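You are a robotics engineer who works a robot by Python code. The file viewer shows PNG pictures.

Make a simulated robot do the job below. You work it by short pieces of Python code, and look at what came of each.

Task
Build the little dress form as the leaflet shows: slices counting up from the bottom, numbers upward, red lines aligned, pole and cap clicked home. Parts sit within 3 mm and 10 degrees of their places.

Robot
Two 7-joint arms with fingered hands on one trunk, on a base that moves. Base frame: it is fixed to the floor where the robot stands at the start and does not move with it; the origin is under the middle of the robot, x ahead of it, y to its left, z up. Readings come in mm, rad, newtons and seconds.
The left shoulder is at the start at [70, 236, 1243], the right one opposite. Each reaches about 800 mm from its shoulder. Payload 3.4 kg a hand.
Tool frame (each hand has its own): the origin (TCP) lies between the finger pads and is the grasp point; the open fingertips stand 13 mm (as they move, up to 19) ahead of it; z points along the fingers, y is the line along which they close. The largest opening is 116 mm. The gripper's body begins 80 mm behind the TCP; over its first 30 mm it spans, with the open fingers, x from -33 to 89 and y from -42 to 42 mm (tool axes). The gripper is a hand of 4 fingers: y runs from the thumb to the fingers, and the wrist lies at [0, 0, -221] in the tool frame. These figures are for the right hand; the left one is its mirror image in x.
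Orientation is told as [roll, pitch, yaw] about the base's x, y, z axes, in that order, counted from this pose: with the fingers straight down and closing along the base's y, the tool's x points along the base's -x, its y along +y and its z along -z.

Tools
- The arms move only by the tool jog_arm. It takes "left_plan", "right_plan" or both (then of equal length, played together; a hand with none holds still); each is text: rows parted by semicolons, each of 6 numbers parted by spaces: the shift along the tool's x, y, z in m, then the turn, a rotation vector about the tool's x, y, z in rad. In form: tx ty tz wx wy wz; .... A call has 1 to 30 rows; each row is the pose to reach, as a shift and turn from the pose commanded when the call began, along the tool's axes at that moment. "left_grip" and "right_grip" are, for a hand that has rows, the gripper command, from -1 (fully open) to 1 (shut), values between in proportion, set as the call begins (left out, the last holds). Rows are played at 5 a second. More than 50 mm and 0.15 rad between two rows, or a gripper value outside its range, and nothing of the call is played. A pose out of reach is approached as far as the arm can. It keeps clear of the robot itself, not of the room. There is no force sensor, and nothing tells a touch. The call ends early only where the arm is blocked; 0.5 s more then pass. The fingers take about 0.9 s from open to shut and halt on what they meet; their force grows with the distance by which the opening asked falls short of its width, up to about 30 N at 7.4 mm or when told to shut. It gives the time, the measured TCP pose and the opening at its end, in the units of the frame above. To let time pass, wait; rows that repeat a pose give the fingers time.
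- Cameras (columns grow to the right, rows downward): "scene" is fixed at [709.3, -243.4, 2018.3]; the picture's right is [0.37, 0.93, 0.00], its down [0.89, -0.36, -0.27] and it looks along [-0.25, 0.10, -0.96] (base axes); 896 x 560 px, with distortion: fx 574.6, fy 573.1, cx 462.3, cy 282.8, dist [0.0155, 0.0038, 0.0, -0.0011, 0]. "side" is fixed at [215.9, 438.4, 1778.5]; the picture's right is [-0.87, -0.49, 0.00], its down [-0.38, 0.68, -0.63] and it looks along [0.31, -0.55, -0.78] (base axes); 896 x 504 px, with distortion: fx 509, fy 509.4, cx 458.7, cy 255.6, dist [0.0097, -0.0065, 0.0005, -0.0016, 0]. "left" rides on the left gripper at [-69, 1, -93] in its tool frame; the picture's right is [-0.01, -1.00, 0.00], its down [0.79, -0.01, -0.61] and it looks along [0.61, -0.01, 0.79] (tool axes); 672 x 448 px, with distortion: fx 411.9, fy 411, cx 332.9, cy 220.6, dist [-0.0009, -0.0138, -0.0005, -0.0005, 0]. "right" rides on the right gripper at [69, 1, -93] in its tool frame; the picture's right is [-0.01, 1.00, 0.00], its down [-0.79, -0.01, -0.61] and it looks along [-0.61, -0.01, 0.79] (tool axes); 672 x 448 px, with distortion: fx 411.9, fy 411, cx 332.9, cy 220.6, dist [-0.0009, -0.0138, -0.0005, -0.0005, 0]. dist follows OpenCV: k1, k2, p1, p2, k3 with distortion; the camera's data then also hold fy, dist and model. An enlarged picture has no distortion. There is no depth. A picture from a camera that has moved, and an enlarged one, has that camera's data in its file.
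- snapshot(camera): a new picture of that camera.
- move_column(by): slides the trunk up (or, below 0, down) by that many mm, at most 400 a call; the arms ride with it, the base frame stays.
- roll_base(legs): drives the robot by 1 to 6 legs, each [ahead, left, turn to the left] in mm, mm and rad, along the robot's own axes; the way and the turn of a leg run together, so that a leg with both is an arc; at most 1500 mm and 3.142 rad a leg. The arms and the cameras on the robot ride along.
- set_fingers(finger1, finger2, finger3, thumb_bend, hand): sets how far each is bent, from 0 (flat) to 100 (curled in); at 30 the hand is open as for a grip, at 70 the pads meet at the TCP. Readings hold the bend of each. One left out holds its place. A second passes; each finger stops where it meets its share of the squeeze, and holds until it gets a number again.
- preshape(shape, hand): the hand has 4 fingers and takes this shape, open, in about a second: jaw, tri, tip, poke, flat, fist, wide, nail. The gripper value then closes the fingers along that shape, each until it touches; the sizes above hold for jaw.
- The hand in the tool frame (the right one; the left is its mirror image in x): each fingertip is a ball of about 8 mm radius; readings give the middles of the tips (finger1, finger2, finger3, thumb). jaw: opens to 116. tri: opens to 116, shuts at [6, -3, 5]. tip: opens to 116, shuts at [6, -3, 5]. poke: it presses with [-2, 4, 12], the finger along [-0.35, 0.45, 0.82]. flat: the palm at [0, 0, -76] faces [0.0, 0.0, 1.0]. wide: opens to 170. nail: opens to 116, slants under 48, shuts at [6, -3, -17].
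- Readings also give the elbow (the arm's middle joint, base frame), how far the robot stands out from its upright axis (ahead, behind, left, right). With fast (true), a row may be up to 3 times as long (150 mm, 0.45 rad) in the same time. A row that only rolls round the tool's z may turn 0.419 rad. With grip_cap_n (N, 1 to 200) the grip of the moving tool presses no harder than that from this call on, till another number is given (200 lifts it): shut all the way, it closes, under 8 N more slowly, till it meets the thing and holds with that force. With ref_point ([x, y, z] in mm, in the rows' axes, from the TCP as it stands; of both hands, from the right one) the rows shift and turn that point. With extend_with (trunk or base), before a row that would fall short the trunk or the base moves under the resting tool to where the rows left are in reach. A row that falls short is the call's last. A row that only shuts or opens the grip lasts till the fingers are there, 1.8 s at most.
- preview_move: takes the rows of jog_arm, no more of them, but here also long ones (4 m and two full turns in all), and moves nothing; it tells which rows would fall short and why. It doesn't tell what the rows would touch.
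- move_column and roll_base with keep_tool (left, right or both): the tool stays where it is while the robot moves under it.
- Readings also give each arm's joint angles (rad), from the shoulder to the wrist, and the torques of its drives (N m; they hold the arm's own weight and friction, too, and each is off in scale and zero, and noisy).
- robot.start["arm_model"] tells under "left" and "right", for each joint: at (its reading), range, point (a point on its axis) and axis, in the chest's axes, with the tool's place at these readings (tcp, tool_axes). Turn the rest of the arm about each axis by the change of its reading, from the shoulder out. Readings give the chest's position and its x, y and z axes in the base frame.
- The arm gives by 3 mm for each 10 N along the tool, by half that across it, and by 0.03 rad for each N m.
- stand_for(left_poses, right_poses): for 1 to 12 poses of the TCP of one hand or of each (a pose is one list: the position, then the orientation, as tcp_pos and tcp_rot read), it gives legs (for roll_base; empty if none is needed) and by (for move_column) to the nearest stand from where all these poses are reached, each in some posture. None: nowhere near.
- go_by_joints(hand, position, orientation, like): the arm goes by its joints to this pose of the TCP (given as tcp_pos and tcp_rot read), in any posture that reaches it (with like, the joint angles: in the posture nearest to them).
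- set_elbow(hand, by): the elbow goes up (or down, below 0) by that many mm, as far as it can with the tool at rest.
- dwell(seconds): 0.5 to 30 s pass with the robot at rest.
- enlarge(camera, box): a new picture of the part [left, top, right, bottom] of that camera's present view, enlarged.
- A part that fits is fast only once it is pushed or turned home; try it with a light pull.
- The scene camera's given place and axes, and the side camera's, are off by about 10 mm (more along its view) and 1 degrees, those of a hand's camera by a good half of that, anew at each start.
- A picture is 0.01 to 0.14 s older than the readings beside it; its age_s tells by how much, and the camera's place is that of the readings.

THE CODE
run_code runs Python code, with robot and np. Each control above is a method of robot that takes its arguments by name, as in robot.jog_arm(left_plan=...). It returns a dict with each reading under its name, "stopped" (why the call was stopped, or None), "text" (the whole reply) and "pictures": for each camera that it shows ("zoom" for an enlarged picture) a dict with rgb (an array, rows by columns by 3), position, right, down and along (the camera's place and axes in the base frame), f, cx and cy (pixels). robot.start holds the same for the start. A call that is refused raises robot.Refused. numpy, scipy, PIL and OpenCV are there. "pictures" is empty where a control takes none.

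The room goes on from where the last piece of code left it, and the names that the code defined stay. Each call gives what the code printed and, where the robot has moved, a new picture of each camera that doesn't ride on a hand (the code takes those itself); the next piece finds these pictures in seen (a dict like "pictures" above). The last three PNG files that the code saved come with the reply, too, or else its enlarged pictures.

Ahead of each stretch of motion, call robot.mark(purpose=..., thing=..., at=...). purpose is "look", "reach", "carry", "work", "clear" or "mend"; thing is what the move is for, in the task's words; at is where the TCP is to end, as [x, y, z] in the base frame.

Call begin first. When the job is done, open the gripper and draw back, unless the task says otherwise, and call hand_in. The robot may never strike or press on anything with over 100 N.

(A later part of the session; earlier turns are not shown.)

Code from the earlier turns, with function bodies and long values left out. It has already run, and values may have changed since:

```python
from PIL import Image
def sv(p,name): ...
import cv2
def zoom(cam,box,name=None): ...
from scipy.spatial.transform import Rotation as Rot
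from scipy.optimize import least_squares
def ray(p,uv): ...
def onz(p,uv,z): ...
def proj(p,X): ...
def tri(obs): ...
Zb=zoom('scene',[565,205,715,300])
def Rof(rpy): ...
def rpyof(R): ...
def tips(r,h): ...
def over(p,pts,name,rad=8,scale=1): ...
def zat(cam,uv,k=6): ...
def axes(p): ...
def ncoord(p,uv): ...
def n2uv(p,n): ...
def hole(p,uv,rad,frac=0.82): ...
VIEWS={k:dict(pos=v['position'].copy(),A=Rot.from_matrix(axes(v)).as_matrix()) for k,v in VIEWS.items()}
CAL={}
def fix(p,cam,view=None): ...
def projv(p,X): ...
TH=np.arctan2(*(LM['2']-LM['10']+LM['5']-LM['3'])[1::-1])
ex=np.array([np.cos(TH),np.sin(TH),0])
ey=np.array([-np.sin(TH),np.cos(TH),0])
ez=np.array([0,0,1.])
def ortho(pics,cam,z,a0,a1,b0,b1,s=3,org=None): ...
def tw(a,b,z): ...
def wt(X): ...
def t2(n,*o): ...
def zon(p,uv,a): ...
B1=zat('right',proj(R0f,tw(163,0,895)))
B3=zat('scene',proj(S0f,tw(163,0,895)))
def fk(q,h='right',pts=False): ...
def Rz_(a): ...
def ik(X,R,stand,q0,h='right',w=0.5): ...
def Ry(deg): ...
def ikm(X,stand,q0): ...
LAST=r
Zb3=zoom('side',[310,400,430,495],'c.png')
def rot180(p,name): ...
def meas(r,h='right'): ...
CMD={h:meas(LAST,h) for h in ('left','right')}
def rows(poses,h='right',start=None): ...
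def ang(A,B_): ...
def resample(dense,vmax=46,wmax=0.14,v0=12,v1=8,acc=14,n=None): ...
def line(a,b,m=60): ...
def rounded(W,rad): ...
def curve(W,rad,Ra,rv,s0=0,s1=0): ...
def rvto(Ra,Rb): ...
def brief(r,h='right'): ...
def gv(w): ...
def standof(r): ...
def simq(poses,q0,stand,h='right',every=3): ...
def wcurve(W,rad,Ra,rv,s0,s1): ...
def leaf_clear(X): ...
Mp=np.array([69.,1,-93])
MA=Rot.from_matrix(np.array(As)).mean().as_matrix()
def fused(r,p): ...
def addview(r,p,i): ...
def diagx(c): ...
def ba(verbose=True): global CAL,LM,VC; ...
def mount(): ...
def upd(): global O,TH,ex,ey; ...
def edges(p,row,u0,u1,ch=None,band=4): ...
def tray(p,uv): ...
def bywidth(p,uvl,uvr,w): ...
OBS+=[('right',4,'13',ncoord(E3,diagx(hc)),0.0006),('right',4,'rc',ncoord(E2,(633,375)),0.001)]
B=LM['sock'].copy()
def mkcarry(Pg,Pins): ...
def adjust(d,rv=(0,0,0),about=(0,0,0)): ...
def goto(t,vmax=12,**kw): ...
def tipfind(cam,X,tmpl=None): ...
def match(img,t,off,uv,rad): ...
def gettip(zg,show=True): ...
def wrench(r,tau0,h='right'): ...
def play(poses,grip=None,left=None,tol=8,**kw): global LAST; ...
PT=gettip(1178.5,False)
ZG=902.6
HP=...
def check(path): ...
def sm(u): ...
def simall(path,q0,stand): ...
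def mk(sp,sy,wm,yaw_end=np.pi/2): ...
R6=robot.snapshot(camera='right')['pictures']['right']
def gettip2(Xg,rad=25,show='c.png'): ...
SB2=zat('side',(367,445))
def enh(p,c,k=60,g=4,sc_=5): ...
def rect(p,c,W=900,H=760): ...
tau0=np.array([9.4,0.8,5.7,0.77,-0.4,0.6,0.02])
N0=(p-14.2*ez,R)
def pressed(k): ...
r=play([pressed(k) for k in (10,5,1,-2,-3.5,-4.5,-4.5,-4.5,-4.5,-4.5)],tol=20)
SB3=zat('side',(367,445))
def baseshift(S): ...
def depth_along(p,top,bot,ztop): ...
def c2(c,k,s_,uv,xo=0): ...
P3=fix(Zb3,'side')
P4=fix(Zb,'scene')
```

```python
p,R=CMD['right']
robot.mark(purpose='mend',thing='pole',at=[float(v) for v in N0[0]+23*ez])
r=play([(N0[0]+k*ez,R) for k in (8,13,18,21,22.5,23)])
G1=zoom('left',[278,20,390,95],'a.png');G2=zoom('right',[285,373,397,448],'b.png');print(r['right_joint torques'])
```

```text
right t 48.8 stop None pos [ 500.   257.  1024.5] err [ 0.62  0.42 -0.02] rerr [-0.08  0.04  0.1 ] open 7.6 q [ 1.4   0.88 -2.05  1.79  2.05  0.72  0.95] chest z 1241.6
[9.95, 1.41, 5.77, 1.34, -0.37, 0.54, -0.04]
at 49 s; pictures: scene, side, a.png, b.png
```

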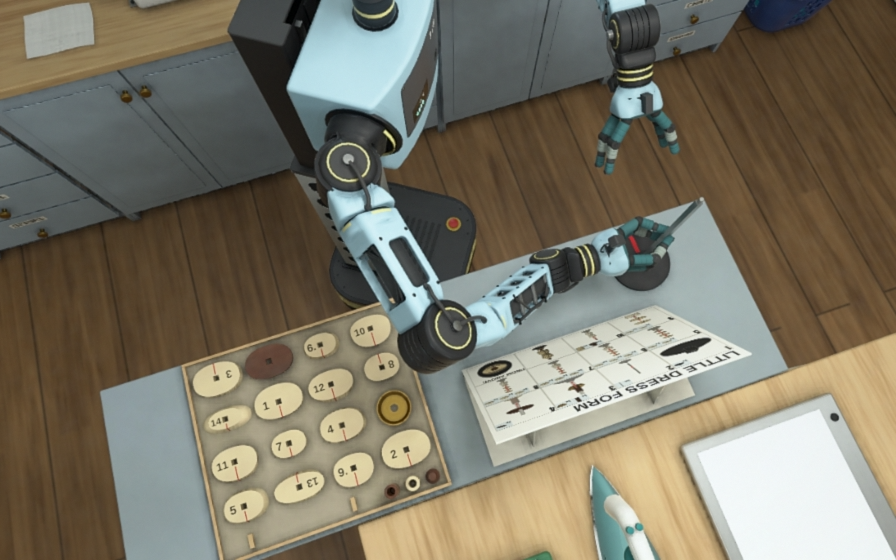

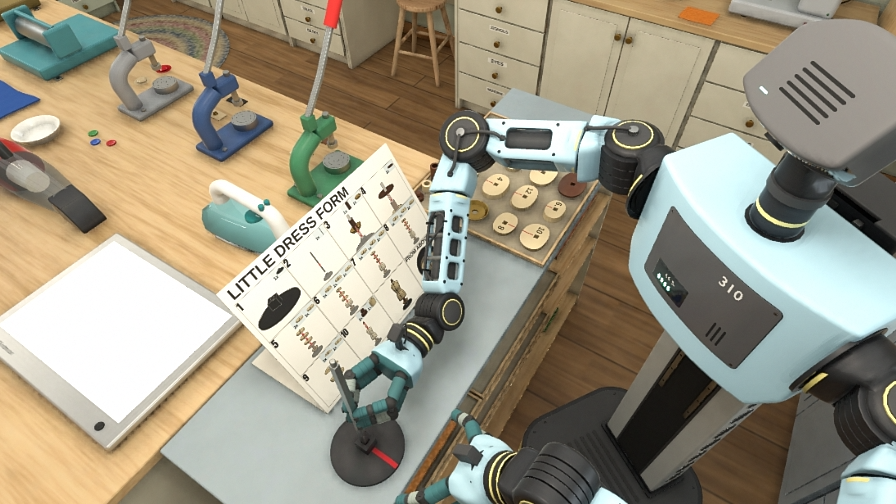

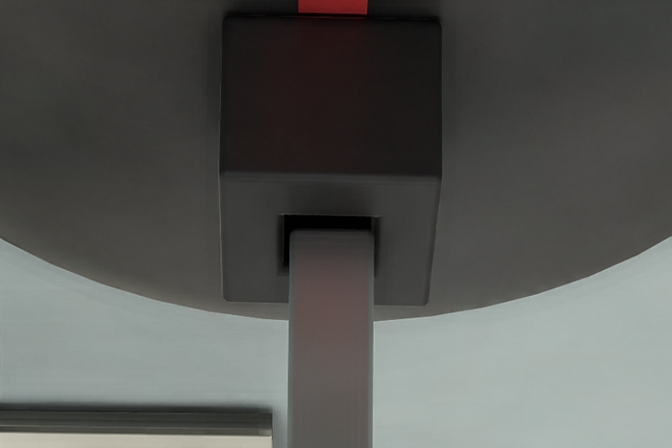

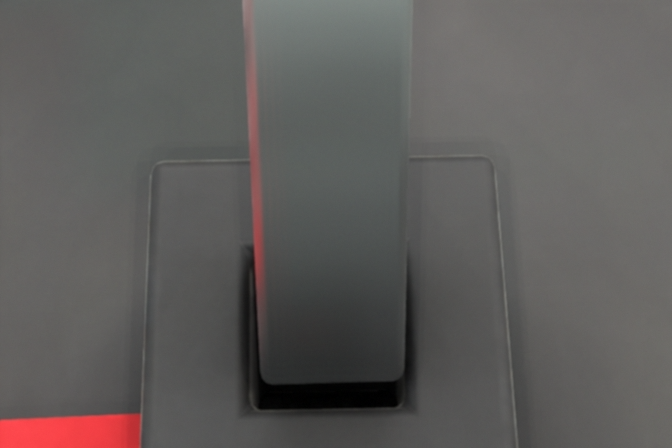

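```python
N0=(N0[0]-0.3*ex-0.35*ey,N0[1]);R=N0[1]
robot.mark(purpose='work',thing='pole',at=[float(v) for v in N0[0]])
r=play([(N0[0]+k*ez,R) for k in (22,20,17,12,7)]);print(wrench(r,tau0))
X=gettip2(PT+[0,0,7]);assert X[2]<1187.5
r=play([pressed(k) for k in (-3,1,6,11,16,20,22,22)],tol=30);print(wrench(r,tau0),r['right_fingertips'])
X=gettip2(PT)
```

```text
right t 50.1 stop None pos [ 498.1  255.9 1010.5] err [-0.97 -0.35  1.98] rerr [ 0.04 -0.05  0.16] open 7.6 q [ 1.36  0.86 -2.05  1.76  2.01  0.75  0.97] chest z 1241.6
[1.57 0.64 0.6 ]
tip -1.77 -1.91 1186.45 gap 0.02
right t 51.9 stop None pos [ 498.9  257.3 1001.2] err [-0.17  1.05 21.68] rerr [ 1.85 -0.62 -0.06] open 7.5 q [ 1.31  0.82 -2.04  1.69  1.98  0.76  1.01] chest z 1242.6
[ 1.67  0.05 35.87] [[19.7, 8.8, 3.2], [-19.6, 8.6, 3.8], [-18.8, -9.6, 3.6], [18.6, -10.2, 2.7]]
tip -0.66 -0.44 1178.49 gap 0.03
at 52 s; pictures: scene, side, c.png
```

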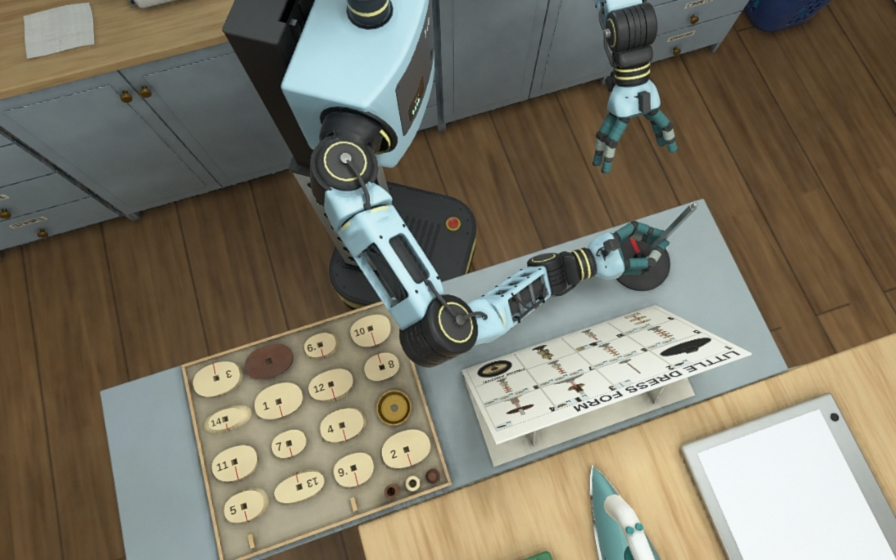

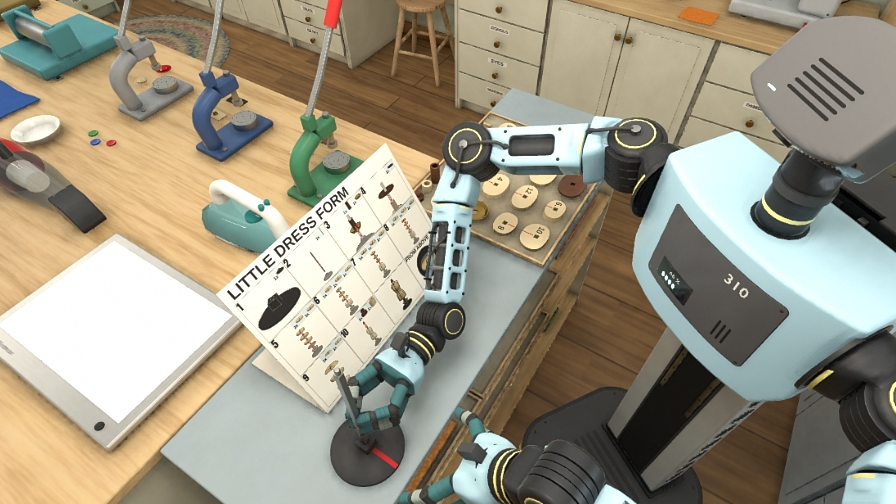

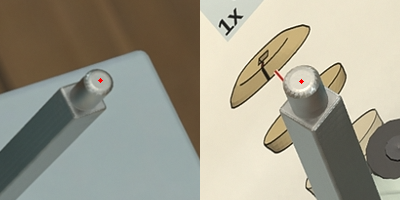

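```python
robot.mark(purpose='work',thing='pole',at=[float(v) for v in N0[0]+1.5*ez])
r=play([pressed(k) for k in (17,11,6,3,1,-0.3,-1,-1.5,-1.5,-1.5,-1.5,-1.5)],tol=30);print(wrench(r,tau0),r['right_joint torques'])
X=gettip2(PT)
```

```text
right t 54.8 stop None pos [ 498.6  256.9 1004.1] err [-0.47  0.65  1.08] rerr [-0.12  0.16 -0.07] open 7.5 q [ 1.35  0.85 -2.05  1.75  2.02  0.76  0.98] chest z 1241.9
[ 1.33  4.17 -1.45] [9.37, 1.08, 5.38, 1.71, -0.43, 0.58, 0.03]
tip 0.6 -0.11 1180.89 gap 0.02
at 55 s; pictures: scene, side, c.png
```

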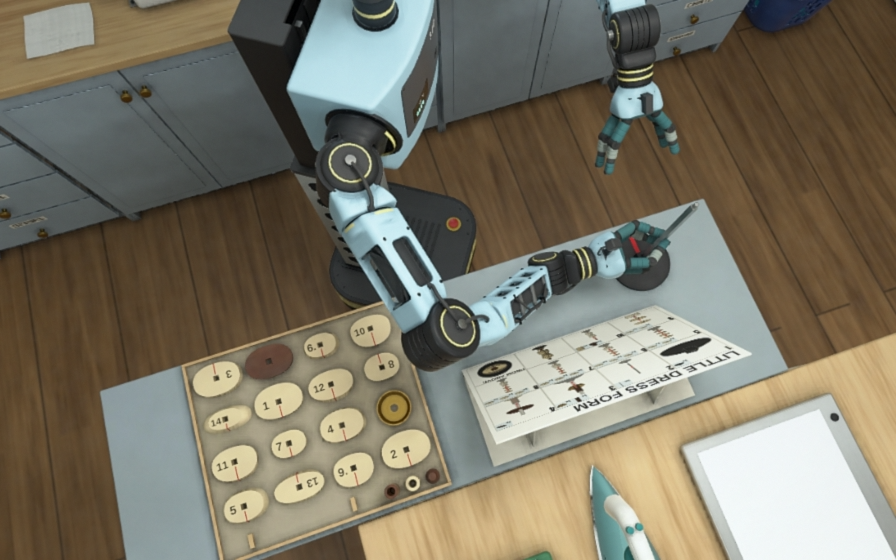

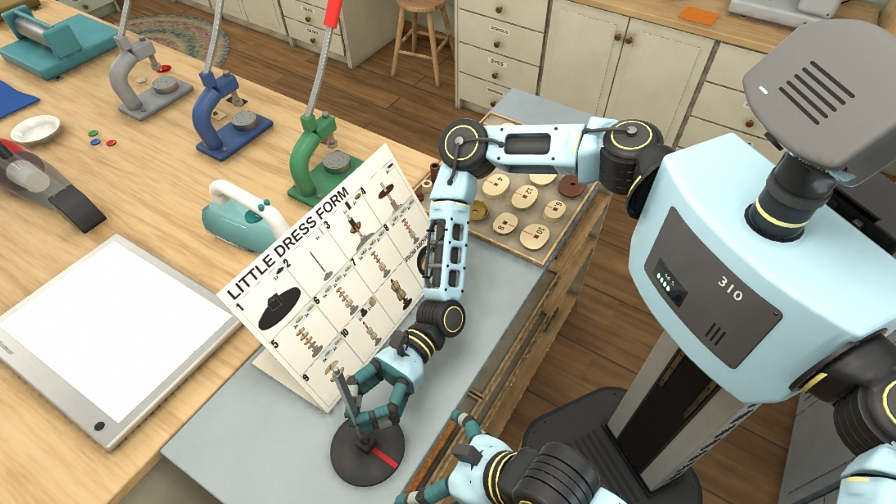

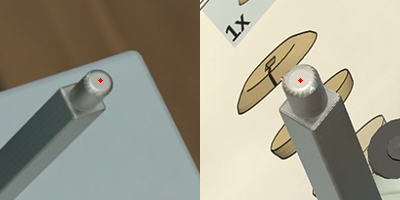

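```python
R=N0[1]
robot.mark(purpose='mend',thing='pole',at=[float(v) for v in N0[0]+23*ez])
r=play([(N0[0]+k*ez,R) for k in (6,14,25,38,50,55,50,40,31,25.5,23.5,23)])
G1=zoom('left',[278,20,390,95],'a.png');G2=zoom('right',[285,373,397,448],'b.png');print(r['right_joint torques'])
```

```text
right t 57.4 stop None pos [ 500.9  255.5 1024.6] err [ 1.83 -0.75  0.08] rerr [-0.12  0.28 -0.18] open 7.5 q [ 1.38  0.89 -2.03  1.8   2.06  0.72  0.94] chest z 1243.0
[9.16, 0.74, 5.76, 1.02, -0.35, 0.67, -0.03]
at 57 s; pictures: scene, side, a.png, b.png
```

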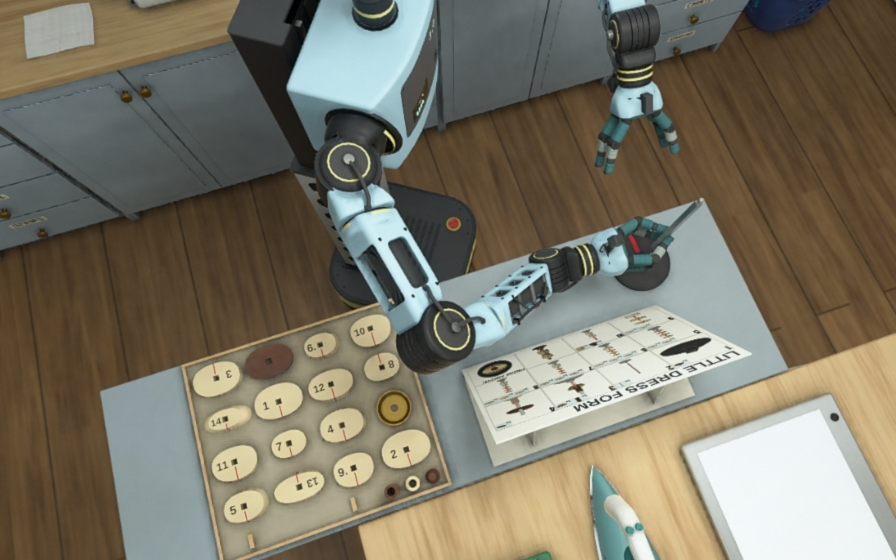

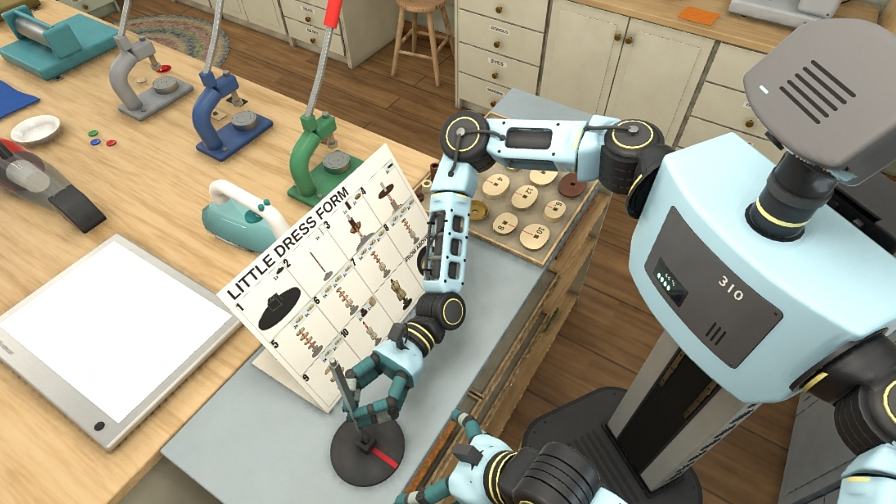

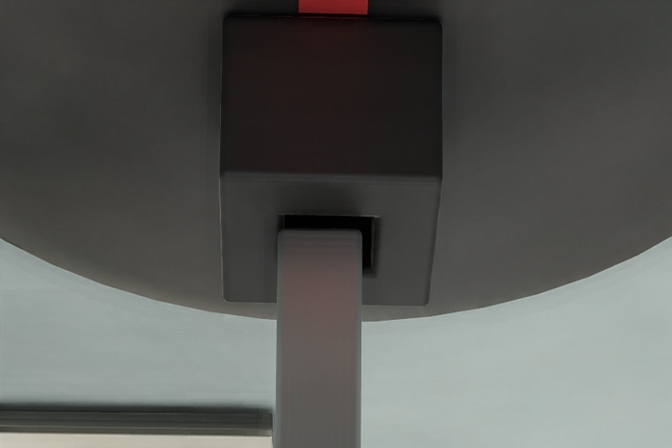

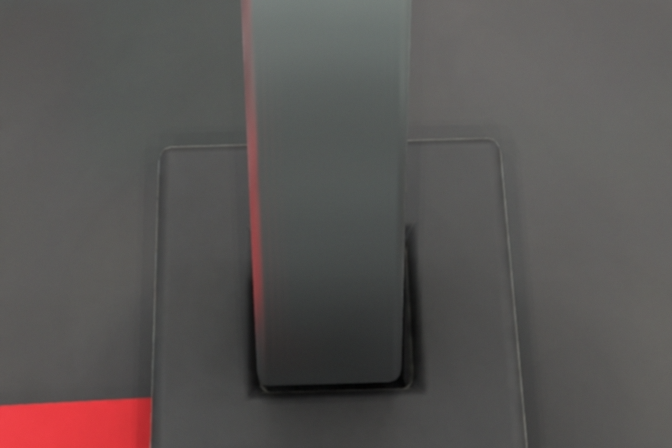

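```python
N0=(N0[0]+0.3*ex+0.8*ey,N0[1])
robot.mark(purpose='work',thing='pole',at=[float(v) for v in N0[0]])
r=play([(N0[0]+k*ez,R) for k in (22.5,21,18,13,8,4,1.5,0.3)]);print(wrench(r,tau0))
X=gettip2(PT);assert X[2]<1181
Ga=zoom('left',[303,40,363,80])
r=play([pressed(k) for k in (1.5,3,4.5,6,7.5,9,9)],tol=30);print(wrench(r,tau0))
X=gettip2(PT)
Gb=zoom('left',[303,40,363,80]);Image.fromarray(np.hstack([Ga['rgb'],Gb['rgb']])).save('a.png')
```

```text
right t 59.4 stop None pos [ 499.8  257.2 1002.5] err [0.4  0.17 0.68] rerr [-0.13  0.22 -0.18] open 7.5 q [ 1.35  0.84 -2.06  1.74  2.01  0.76  0.99] chest z 1242.4
[ 0.69 -0.2   1.6 ]
tip 1.57 1.43 1179.54 gap 0.01
right t 61.1 stop None pos [ 500.   256.6 1000.5] err [ 0.6  -0.43  7.98] rerr [ 0.5  -0.23 -0.3 ] open 7.5 q [ 1.33  0.83 -2.05  1.72  2.    0.76  0.99] chest z 1242.4
[ 0.06  0.51 15.42]
tip 0.49 0.27 1178.61 gap 0.0
at 61 s; pictures: scene, side, c.png, a.png
```

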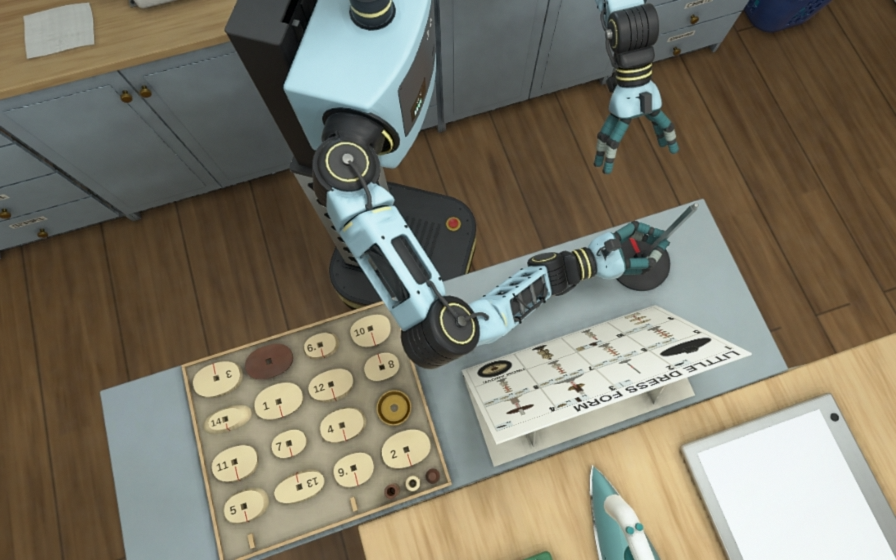

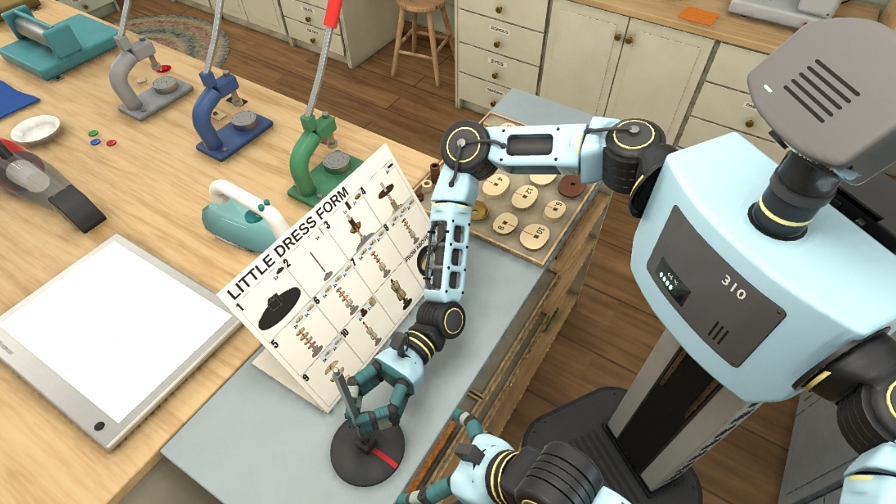

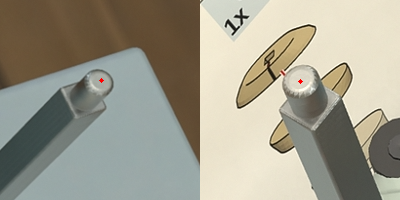

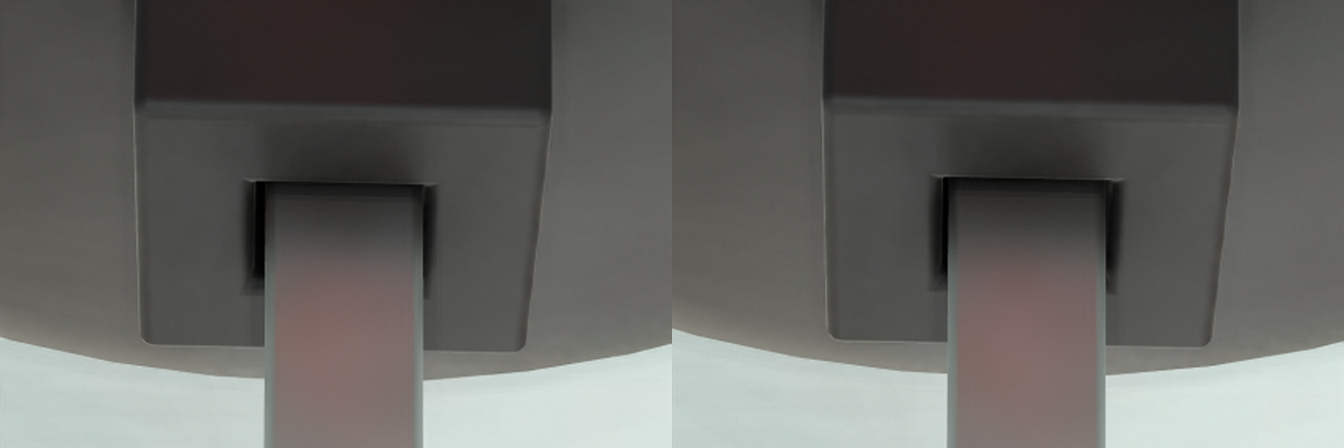

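```python
r=play([pressed(k) for k in (11,13,15,15)],tol=30);print(wrench(r,tau0))
X=gettip2(PT)
Gc=zoom('left',[303,40,363,80]);Image.fromarray(np.hstack([Gb['rgb'],Gc['rgb']])).save('a.png')
```

```text
right t 61.9 stop None pos [ 499.7  256.8 1000.6] err [ 0.3  -0.23 14.08] rerr [ 1.38 -0.45 -0.41] open 7.5 q [ 1.32  0.82 -2.05  1.7   1.99  0.77  1.  ] chest z 1242.5
[ 0.45 -2.85 27.5 ]
tip -0.61 -0.37 1178.52 gap 0.03
at 62 s; pictures: scene, side, c.png, a.png
```

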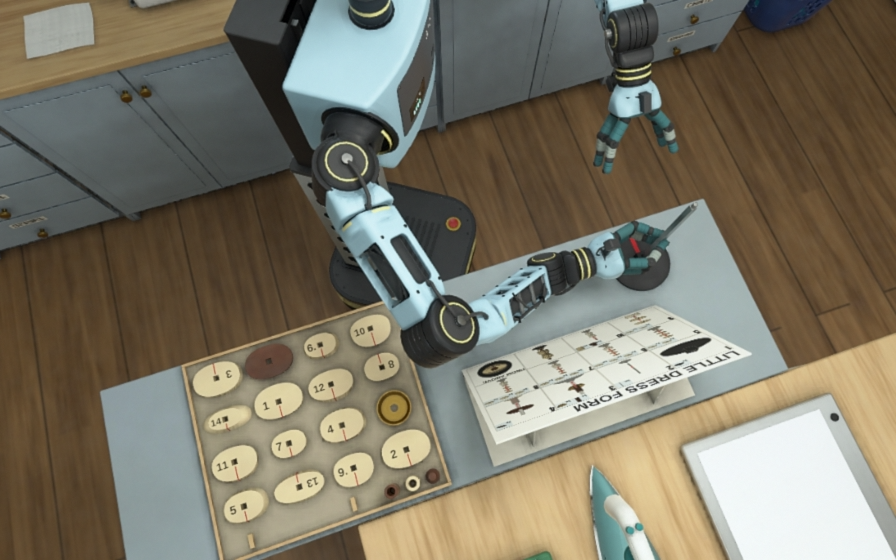

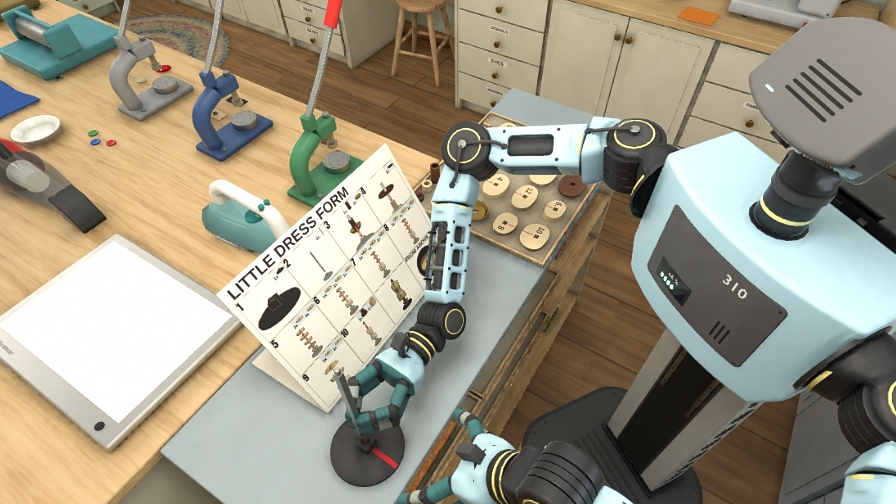

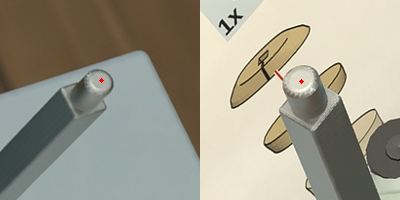

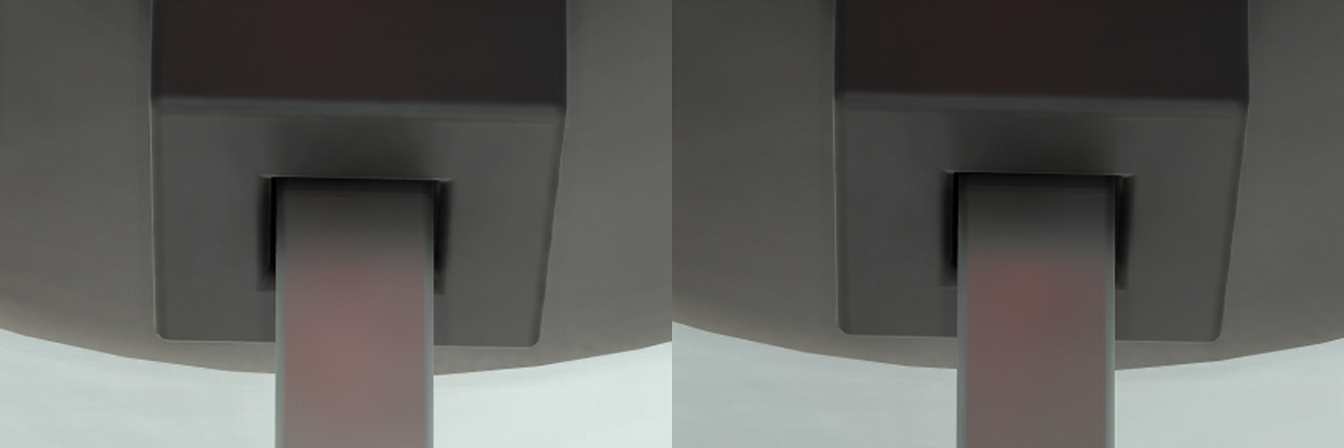

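```python
Q=Rot.from_rotvec(np.radians(0.25*ex-0.3*ey)).as_matrix()
N0=(N0[0]-0.7*ex-0.7*ey,Q@N0[1])
robot.mark(purpose='clear',thing='pole',at=[float(v) for v in N0[0]-3*ez])
r=play([pressed(k) for k in (11,7,4.5,3.5,3.5)],tol=30);print(wrench(r,tau0))
X=gettip2(PT)
if np.linalg.norm((X-PT)[:2])<0.35:
    r=play([CMD['right']],grip=gv(66));print(r['right_joint torques']);X=gettip2(PT)
```

```text
right t 63.1 stop None pos [ 499.5  256.8 1000.7] err [0.83 0.44 2.68] rerr [0.25 0.   0.04] open 7.5 q [ 1.33  0.84 -2.05  1.73  2.    0.76  0.99] chest z 1242.7
[ 0.75 -1.02  6.1 ]
tip -0.59 -0.45 1178.52 gap 0.01
right t 64.5 stop None pos [499.5 256.6 997.9] err [ 0.83  0.24 -0.12] rerr [ 0.11  0.12 -0.13] open 65.1 q [ 1.32  0.84 -2.05  1.73  1.99  0.76  0.99] chest z 1240.9
[9.18, 1.03, 5.19, 1.34, -0.29, 0.49, -0.02]
tip -0.55 -0.53 1178.48 gap 0.03
at 65 s; pictures: scene, side, c.png
```

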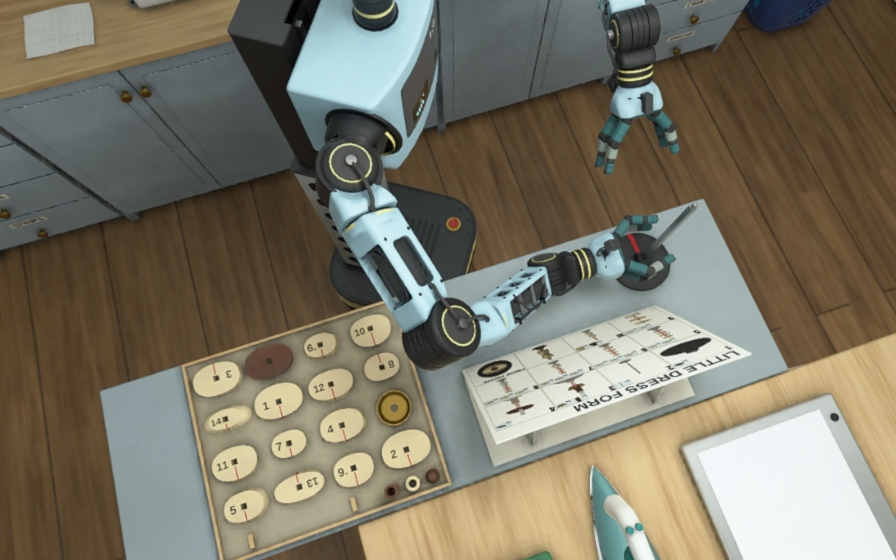

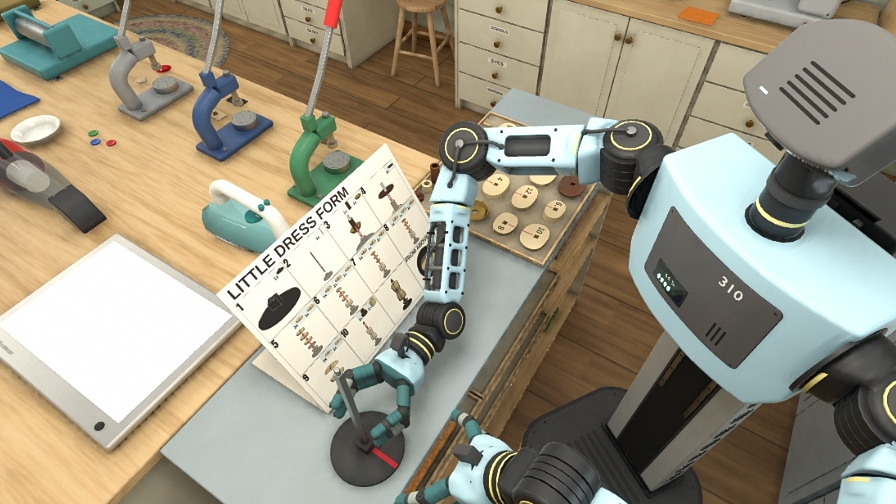

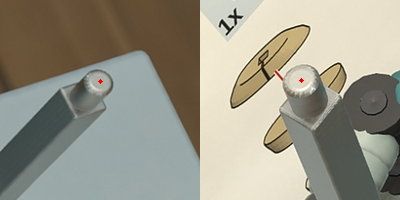

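```python
PT=np.r_[B[:2],1178.5]-0.6*ex-0.42*ey
print('dish from hand camera',wt(onz(fix(R6,'right'),(339,165),892.2)))
p,R=CMD['right'];Pd=tw(163.3,0.2,ZG)
w0=p-221*R[:,2];w1=Pd+221*ez;rv1=rvto(R,Ry(-90))
P,s=rounded([w0,w0-60*ey+20*ez,[550,-230,1130],w1+[0,0,70],w1],[40,100,45]);dense=[]
for w,k in zip(P,s):
    Rk=Rz_(np.pi/2*sm((k-180)/(s[-1]-235)))@Rot.from_rotvec(rv1*sm((k-240)/(s[-1]-295))).as_matrix()@R
    dense.append((w+221*Rk[:,2],Rk))
path=resample(dense,v0=10,v1=3,acc=10);print(len(path));check(path)
txt=robot.preview_move(right_plan=rows(path))['text'];print(txt);assert 'every row' in txt
robot.mark(purpose='reach',thing='brass dish',at=[float(v) for v in path[-1][0]])
r=play(path);print(r['right_fingertips'])
R8=robot.snapshot(camera='right')['pictures']['right'];sv(R8,'a.png')
X=gettip2(PT)
```

```text
dish from hand camera [165.08  -1.2  892.2 ]
26
leaflet 62.0 
zmin [ 941.  948.  959.  976.  997. 1016. 1028. 1038. 1038. 1035. 1032. 1019. 1002.  986.  972.  960.  950.  942.  938.  937.  939.  944.  940.  915.  898.  891.] 
pole [ 49.  54.  68.  92. 124. 160. 184. 195. 208. 225. 245. 268. 294. 320. 346. 373. 398. 421. 442. 462. 481. 501. 519. 525. 525. 525.]
every row is in reach
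right fingertips at the last pose, as now bent (base frame): [[582.0, -278.0, 897.0], [620.0, -279.0, 897.0], [616.0, -361.0, 897.0], [578.0, -359.0, 897.0]]
right t 70.7 stop None pos [ 598.5 -318.8  901.3] err [-0.01  0.68 -1.3 ] rerr [ 0.23 -0.07  0.02] open 65.5 q [ 0.65  2.16 -1.49  2.09 -1.44  0.73  2.44] chest z 1243.5
[[19.2, 40.9, 4.4], [-19.6, 40.9, 5.3], [-19.0, -41.6, 5.5], [19.0, -40.7, 5.2]]
tip -0.56 -0.52 1178.46 gap 0.02
at 71 s; pictures: scene, side, a.png, c.png
```

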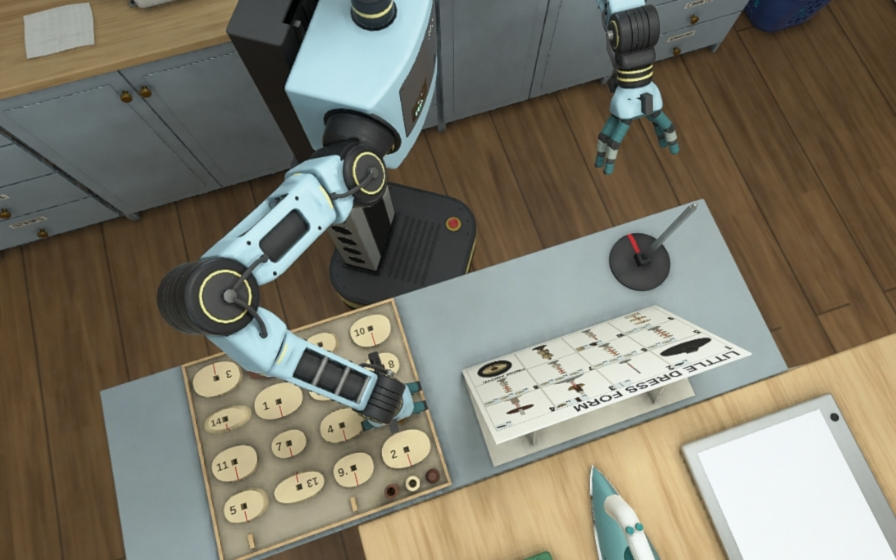

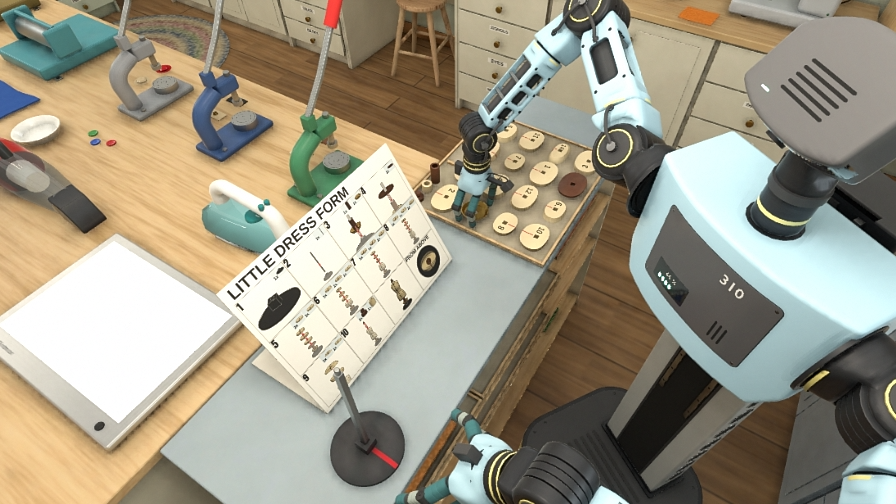

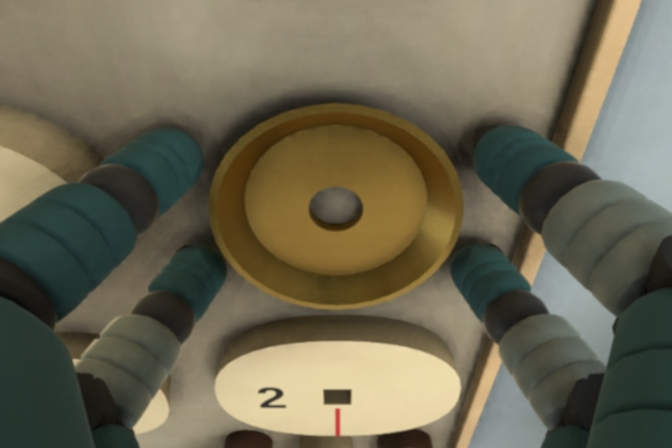

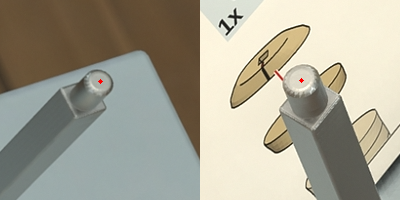

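```python
z=zat('right',(338,397));c,hull=hole(z,n2uv(z,ncoord(R8,(338,397))),130)
addview(LAST,R8,8);OBS.append(('right',8,'2',ncoord(z,c),0.0006))
z2=zoom('right',[280,170,392,245],'b.png')
r=play([CMD['right']],grip=1,grip_cap_n=10);print(r['right_fingertips'])
R9=robot.snapshot(camera='right')['pictures']['right'];sv(R9,'a.png')
robot.mark(purpose='carry',thing='brass dish',at=[float(v) for v in CMD['right'][0]+80*ez])
r=robot.move_column(by=80);LAST=r
for h in CMD: CMD[h]=(CMD[h][0]+80*ez,CMD[h][1])
brief(r);brief(r,'left');print(r['right_fingertips'])
R10=robot.snapshot(camera='right')['pictures']['right'];L5=robot.snapshot(camera='left')['pictures']['left']
Image.fromarray(np.hstack([R10['rgb'],L5['rgb']])).save('c.png')
```

```text
right t 71.6 stop None pos [ 598.5 -318.8  901.5] err [-0.01  0.68 -1.1 ] rerr [0.   0.06 0.08] open 53.0 q [ 0.65  2.16 -1.49  2.09 -1.44  0.73  2.45] chest z 1243.5
[[19.5, 34.8, 4.9], [-19.3, 34.8, 5.3], [-18.9, -35.3, 4.8], [18.6, -33.0, 5.4]]
right t 73.3 stop None pos [ 599.9 -317.2  979.5] err [ 1.39  2.28 -3.1 ] rerr [ 0.12  0.11 -0.1 ] open 50.0 q [ 0.67  2.16 -1.5   2.08 -1.45  0.73  2.45] chest z 1323.9
left t 73.3 stop None pos [ 343.3  267.3 1146.4] err [-1.09 -1.14 -0.01] rerr [ 0.05  0.06 -0.03] open 115.8 q [ 1.28  0.73 -1.26  1.9  -1.83  1.05  1.72] chest z 1323.9
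[[18.9, 33.4, 3.5], [-19.3, 31.3, 3.4], [-18.5, -32.5, 4.3], [19.5, -32.8, 4.1]]
at 73 s; pictures: scene, side, b.png, a.png, c.png
```

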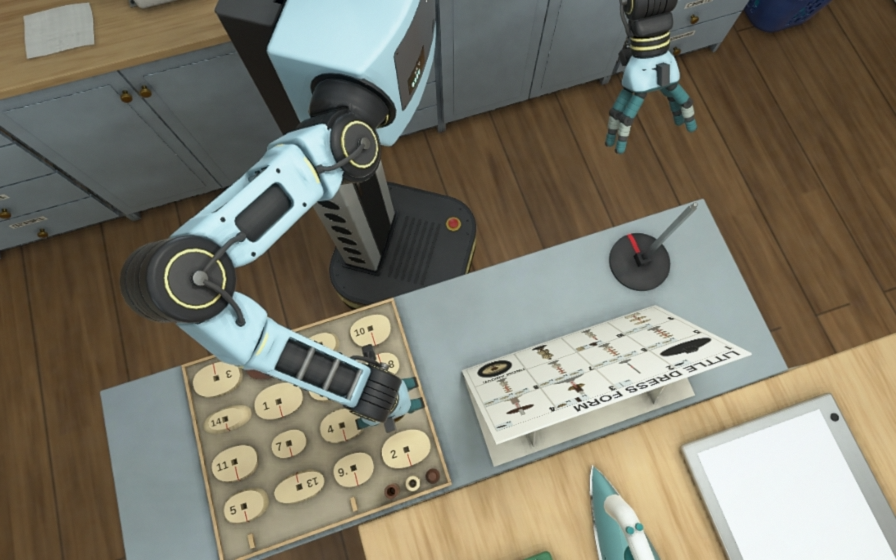

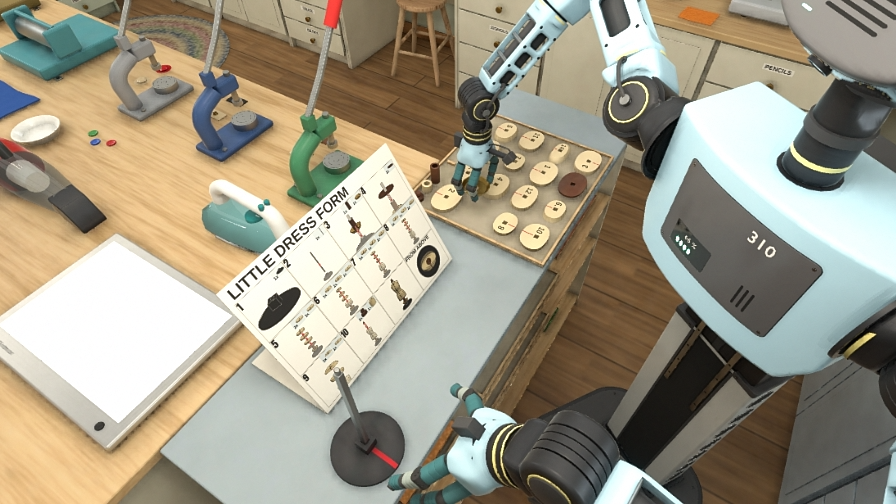

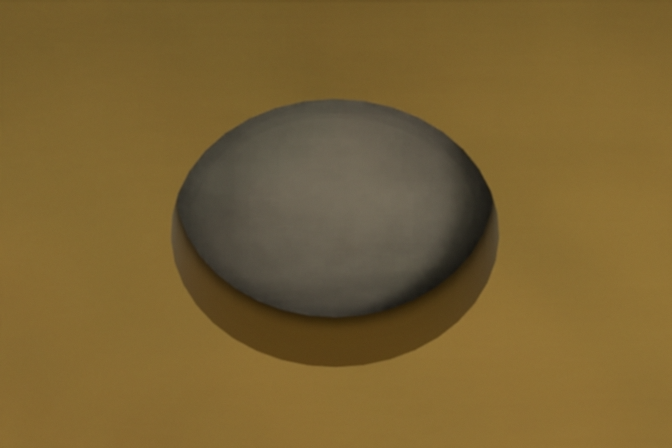

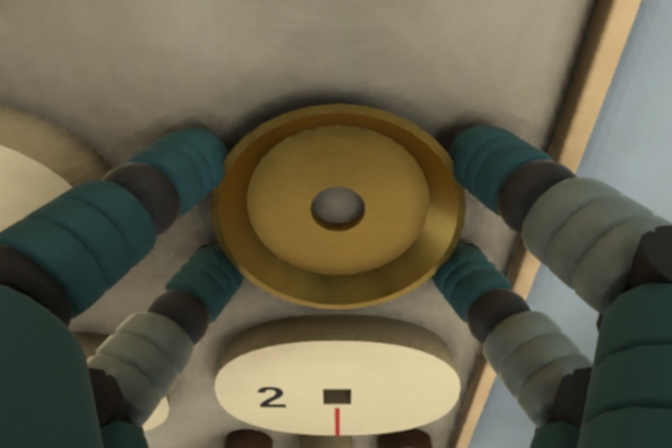

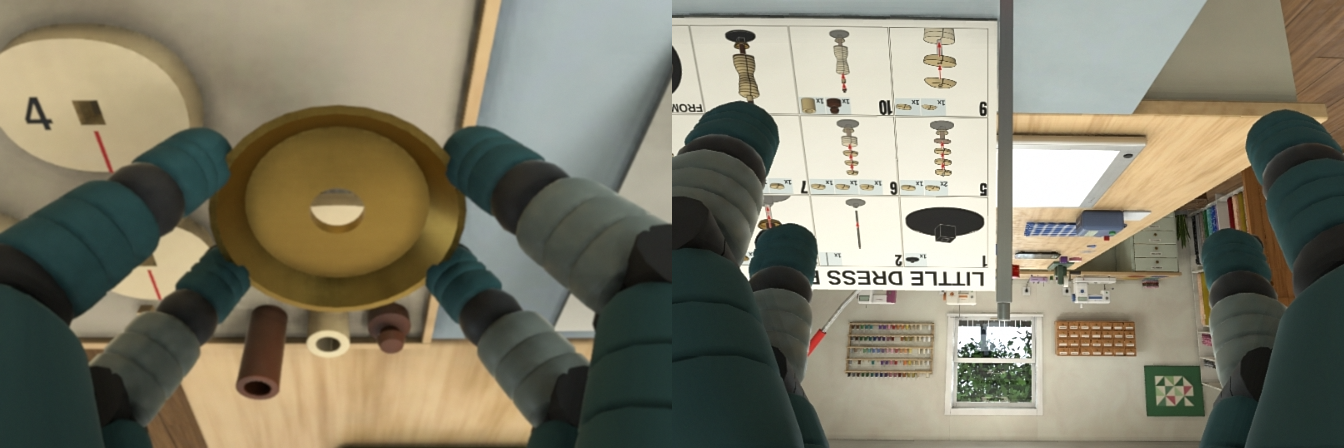

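```python
OBS.append(('right',8,'dish',ncoord(z2,(335,233)),0.001));OBS.append(('scene',0,'dish',ncoord(B3,(449,280.5)),0.0004));OBS.append(('right',0,'dish',ncoord(B1,(338.5,209)),0.0006))
s=ba(False);upd();print(CAL['right'],mount()[0],LM['10'],LM['5'],LM['sock'],np.degrees(TH),{k:v for k,v in VC.items()})
B=LM['sock'].copy();PT=gettip2(PT,show=None)
def radial_edges(p,c,rx,ry,frac=0.3,n=90,amin=0,amax=360):
    g=cv2.GaussianBlur(p['rgb'].astype(np.float32),(0,0),1.0);out=[]
    for a in np.radians(np.linspace(amin,amax,n,endpoint=False)):
        k=np.linspace(1-frac,1+frac,int(2*frac*max(rx,ry)*2));u=c[0]+k*rx*np.cos(a);v=c[1]+k*ry*np.sin(a)
        prof=cv2.remap(g,u[None].astype(np.float32),v[None].astype(np.float32),cv2.INTER_LINEAR)[0]
        d=np.linalg.norm(np.gradient(prof,axis=0),axis=1);i=int(np.argmax(d[3:-3]))+3
        w=d[i-2:i+3]**2;j=(w*np.arange(i-2,i+3)).sum()/w.sum();kk=np.interp(j,np.arange(len(k)),k)
        out.append((c[0]+kk*rx*np.cos(a),c[1]+kk*ry*np.sin(a)))
    return np.array(out)
def fitcircle(p,pts,rad,x0,tilt=True):
    o,d=tray(p,pts)
    def res(x):
        n=np.array([x[3],x[4],1]);t=((x[:3]-o)@n)/(d@n);X=o+d*t[:,None]
        return np.r_[np.linalg.norm(X-x[:3],axis=1)-rad,x[3:5]*(1 if tilt else 100)]
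    s=least_squares(res,np.r_[x0,0,0],loss='cauchy',f_scale=0.05);return s.x,np.median(np.abs(s.fun))
H1=zoom('right',[280,170,392,245]);pts=radial_edges(H1,(340,235),162,133,0.1)
x,e=fitcircle(H1,pts,7.42,[0,0,9]);print('hole',x[:3],np.degrees(x[3:]),e)
im=H1['rgb'].copy();[cv2.circle(im,(int(u),int(v)),1,(255,0,0),-1) for u,v in pts];Image.fromarray(im).save('a.png')
HOLE=x[:3].copy()
```

```text
[-0.76 -3.65  9.43 10.37 -8.81 -3.11] [ 66.18   0.21 -83.29] [ 435.33 -312.28  900.06] [ 665.86 -631.21  900.06] [498.56 261.37 917.5 ] -2.663099179853746 {('right', 0): array([-0.12, -0.18, -0.19, -0.37,  0.87,  0.02]), ('right', 2): array([-0.56, -0.4 ,  0.16, -0.3 ,  0.47, -0.34]), ('right', 4): array([ 0.49,  0.17, -0.08,  0.06, -0.32,  0.37]), ('right', 8): array([ 0.09,  0.29,  0.25,  0.17, -0.31, -0.07])}
tip -0.59 -0.45 1178.11 gap 0.06
hole [ 2.   -0.28  6.32] [ 0.01 -0.3 ] 0.011039021439085861
at 73 s; pictures: a.png
```

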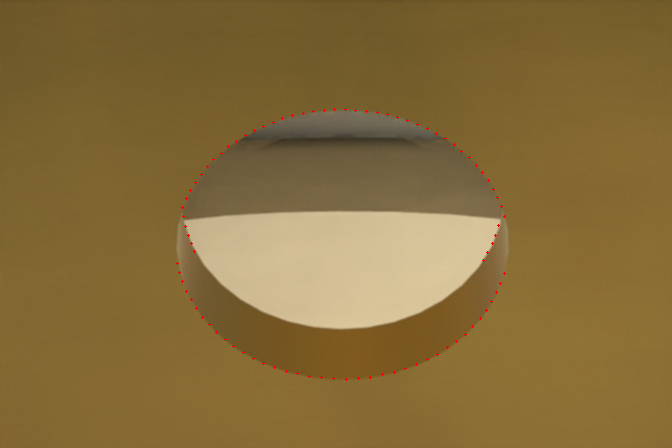

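```python
pts0=radial_edges(z2,(335,233),163,133,0.1);x0,e=fitcircle(z2,pts0,7.42,[0,0,9])
mp,ma=mount();P8=VIEWS[('right',8)];Xt=(LM['dish']-(P8['pos']+VC[('right',8)][:3]))@(P8['A']@MA.T)+Mp
k=np.linalg.norm(Xt-mp)/np.linalg.norm(x0[:3]-mp);RD=7.42*k;print(x0,Xt,'dia',2*RD,LM['dish'])
x,e=fitcircle(H1,pts,RD,[0,0,9]);HOLE=x[:3].copy();print(HOLE)
def transfer(P1,dyaw,up=40,down=22,via=True,zmid=None,R1=None,s0=25,s1=30,v1=3):
    p,R=CMD['right'];W=[p,p+[0,0,up+25]]
    top=P1+[0,0,down+25]
    if via:
        M=np.array([572.,-255,0]);la=np.linalg.norm((M-p)[:2]);lb=np.linalg.norm((top-M)[:2]);f=la/(la+lb)
        M[2]=zmid or max(W[1][2]+(top[2]-W[1][2])*f,1070);W.append(M)
    W+=[top,P1]
    rad=[40]+([160] if via else [])+[35]
    P,s=rounded(W,rad);u=sm((s-s0)/(s[-1]-s0-s1))
    Rn=Rz_(np.radians(dyaw))@R;rvx=rvto(Rn,R1) if R1 is not None else np.zeros(3)
    dense=[(a,Rot.from_rotvec(rvx*k).as_matrix()@Rz_(np.radians(dyaw)*k)@R) for a,k in zip(P,u)]
    return resample(dense,vmax=48,wmax=0.145,v0=12,v1=v1,acc=14)
def pv(path):
    pp=path if len(path)<=30 else [path[i] for i in np.unique(np.linspace(0,len(path)-1,30).round().astype(int))]
    txt=robot.preview_move(right_plan=rows(pp))['text'];pts=np.array([p_+HP@R_.T for p_,R_ in path])
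    print(len(path),'rows;',txt.split('\n')[0],'; leaflet',leaf_clear(pts.reshape(-1,3)).min().round());return 'every row' in txt
Rt=Ry(90);P1=PT+[0,0,4]-Rt@(HOLE+[0,0,3.3]);print(P1)
p,R=CMD['right']
P,s=rounded([p,[572,-230,1085],P1+[0,0,45],P1],[140,35]);u=sm(s/(s[-1]-30))
path=resample([(a,Rz_(np.pi/2*k)@R) for a,k in zip(P,u)],vmax=48,wmax=0.145,v1=3);path[-1]=(P1,Rt)
stand=standof(LAST);q=simq(path,LAST['right_joint angles'],stand,every=4);ok=pv(path)
```

```text
[ 1.68 -0.63  7.69 -0.   -0.  ] [ 0.78 -0.58  9.3 ] dia 15.0841920747022 [ 598.56 -319.74  891.96]
[ 0.94 -0.29  7.79]
[ 497.7  261.9 1193.2]
0 [ 596. -310.  993.] [ 0.68  2.17 -1.46  2.11 -1.45  0.77  2.46] 0.0 [ 434. -454. 1429.]
4 [ 566. -182. 1092.] [ 0.72  2.07 -0.96  2.3  -1.4   1.2   2.5 ] 0.0 [ 453. -445. 1418.]
8 [ 538.   -4. 1155.] [ 1.02  1.15 -0.77  2.03 -1.64  1.92  2.42] 0.0 [ 552. -291. 1274.]
12 [ 511.  176. 1212.] [ 1.48  0.49 -1.07  1.31 -1.78  1.99  1.91] 0.0 [ 520. -105. 1315.]
16 [ 498.  262. 1193.] [ 1.58  0.12 -1.17  0.73 -1.87  1.85  1.56] 0.0 [ 452.  -30. 1340.]
17 rows; every row is in reach ; leaflet 59.0
at 73 s; pictures: scene, side
```

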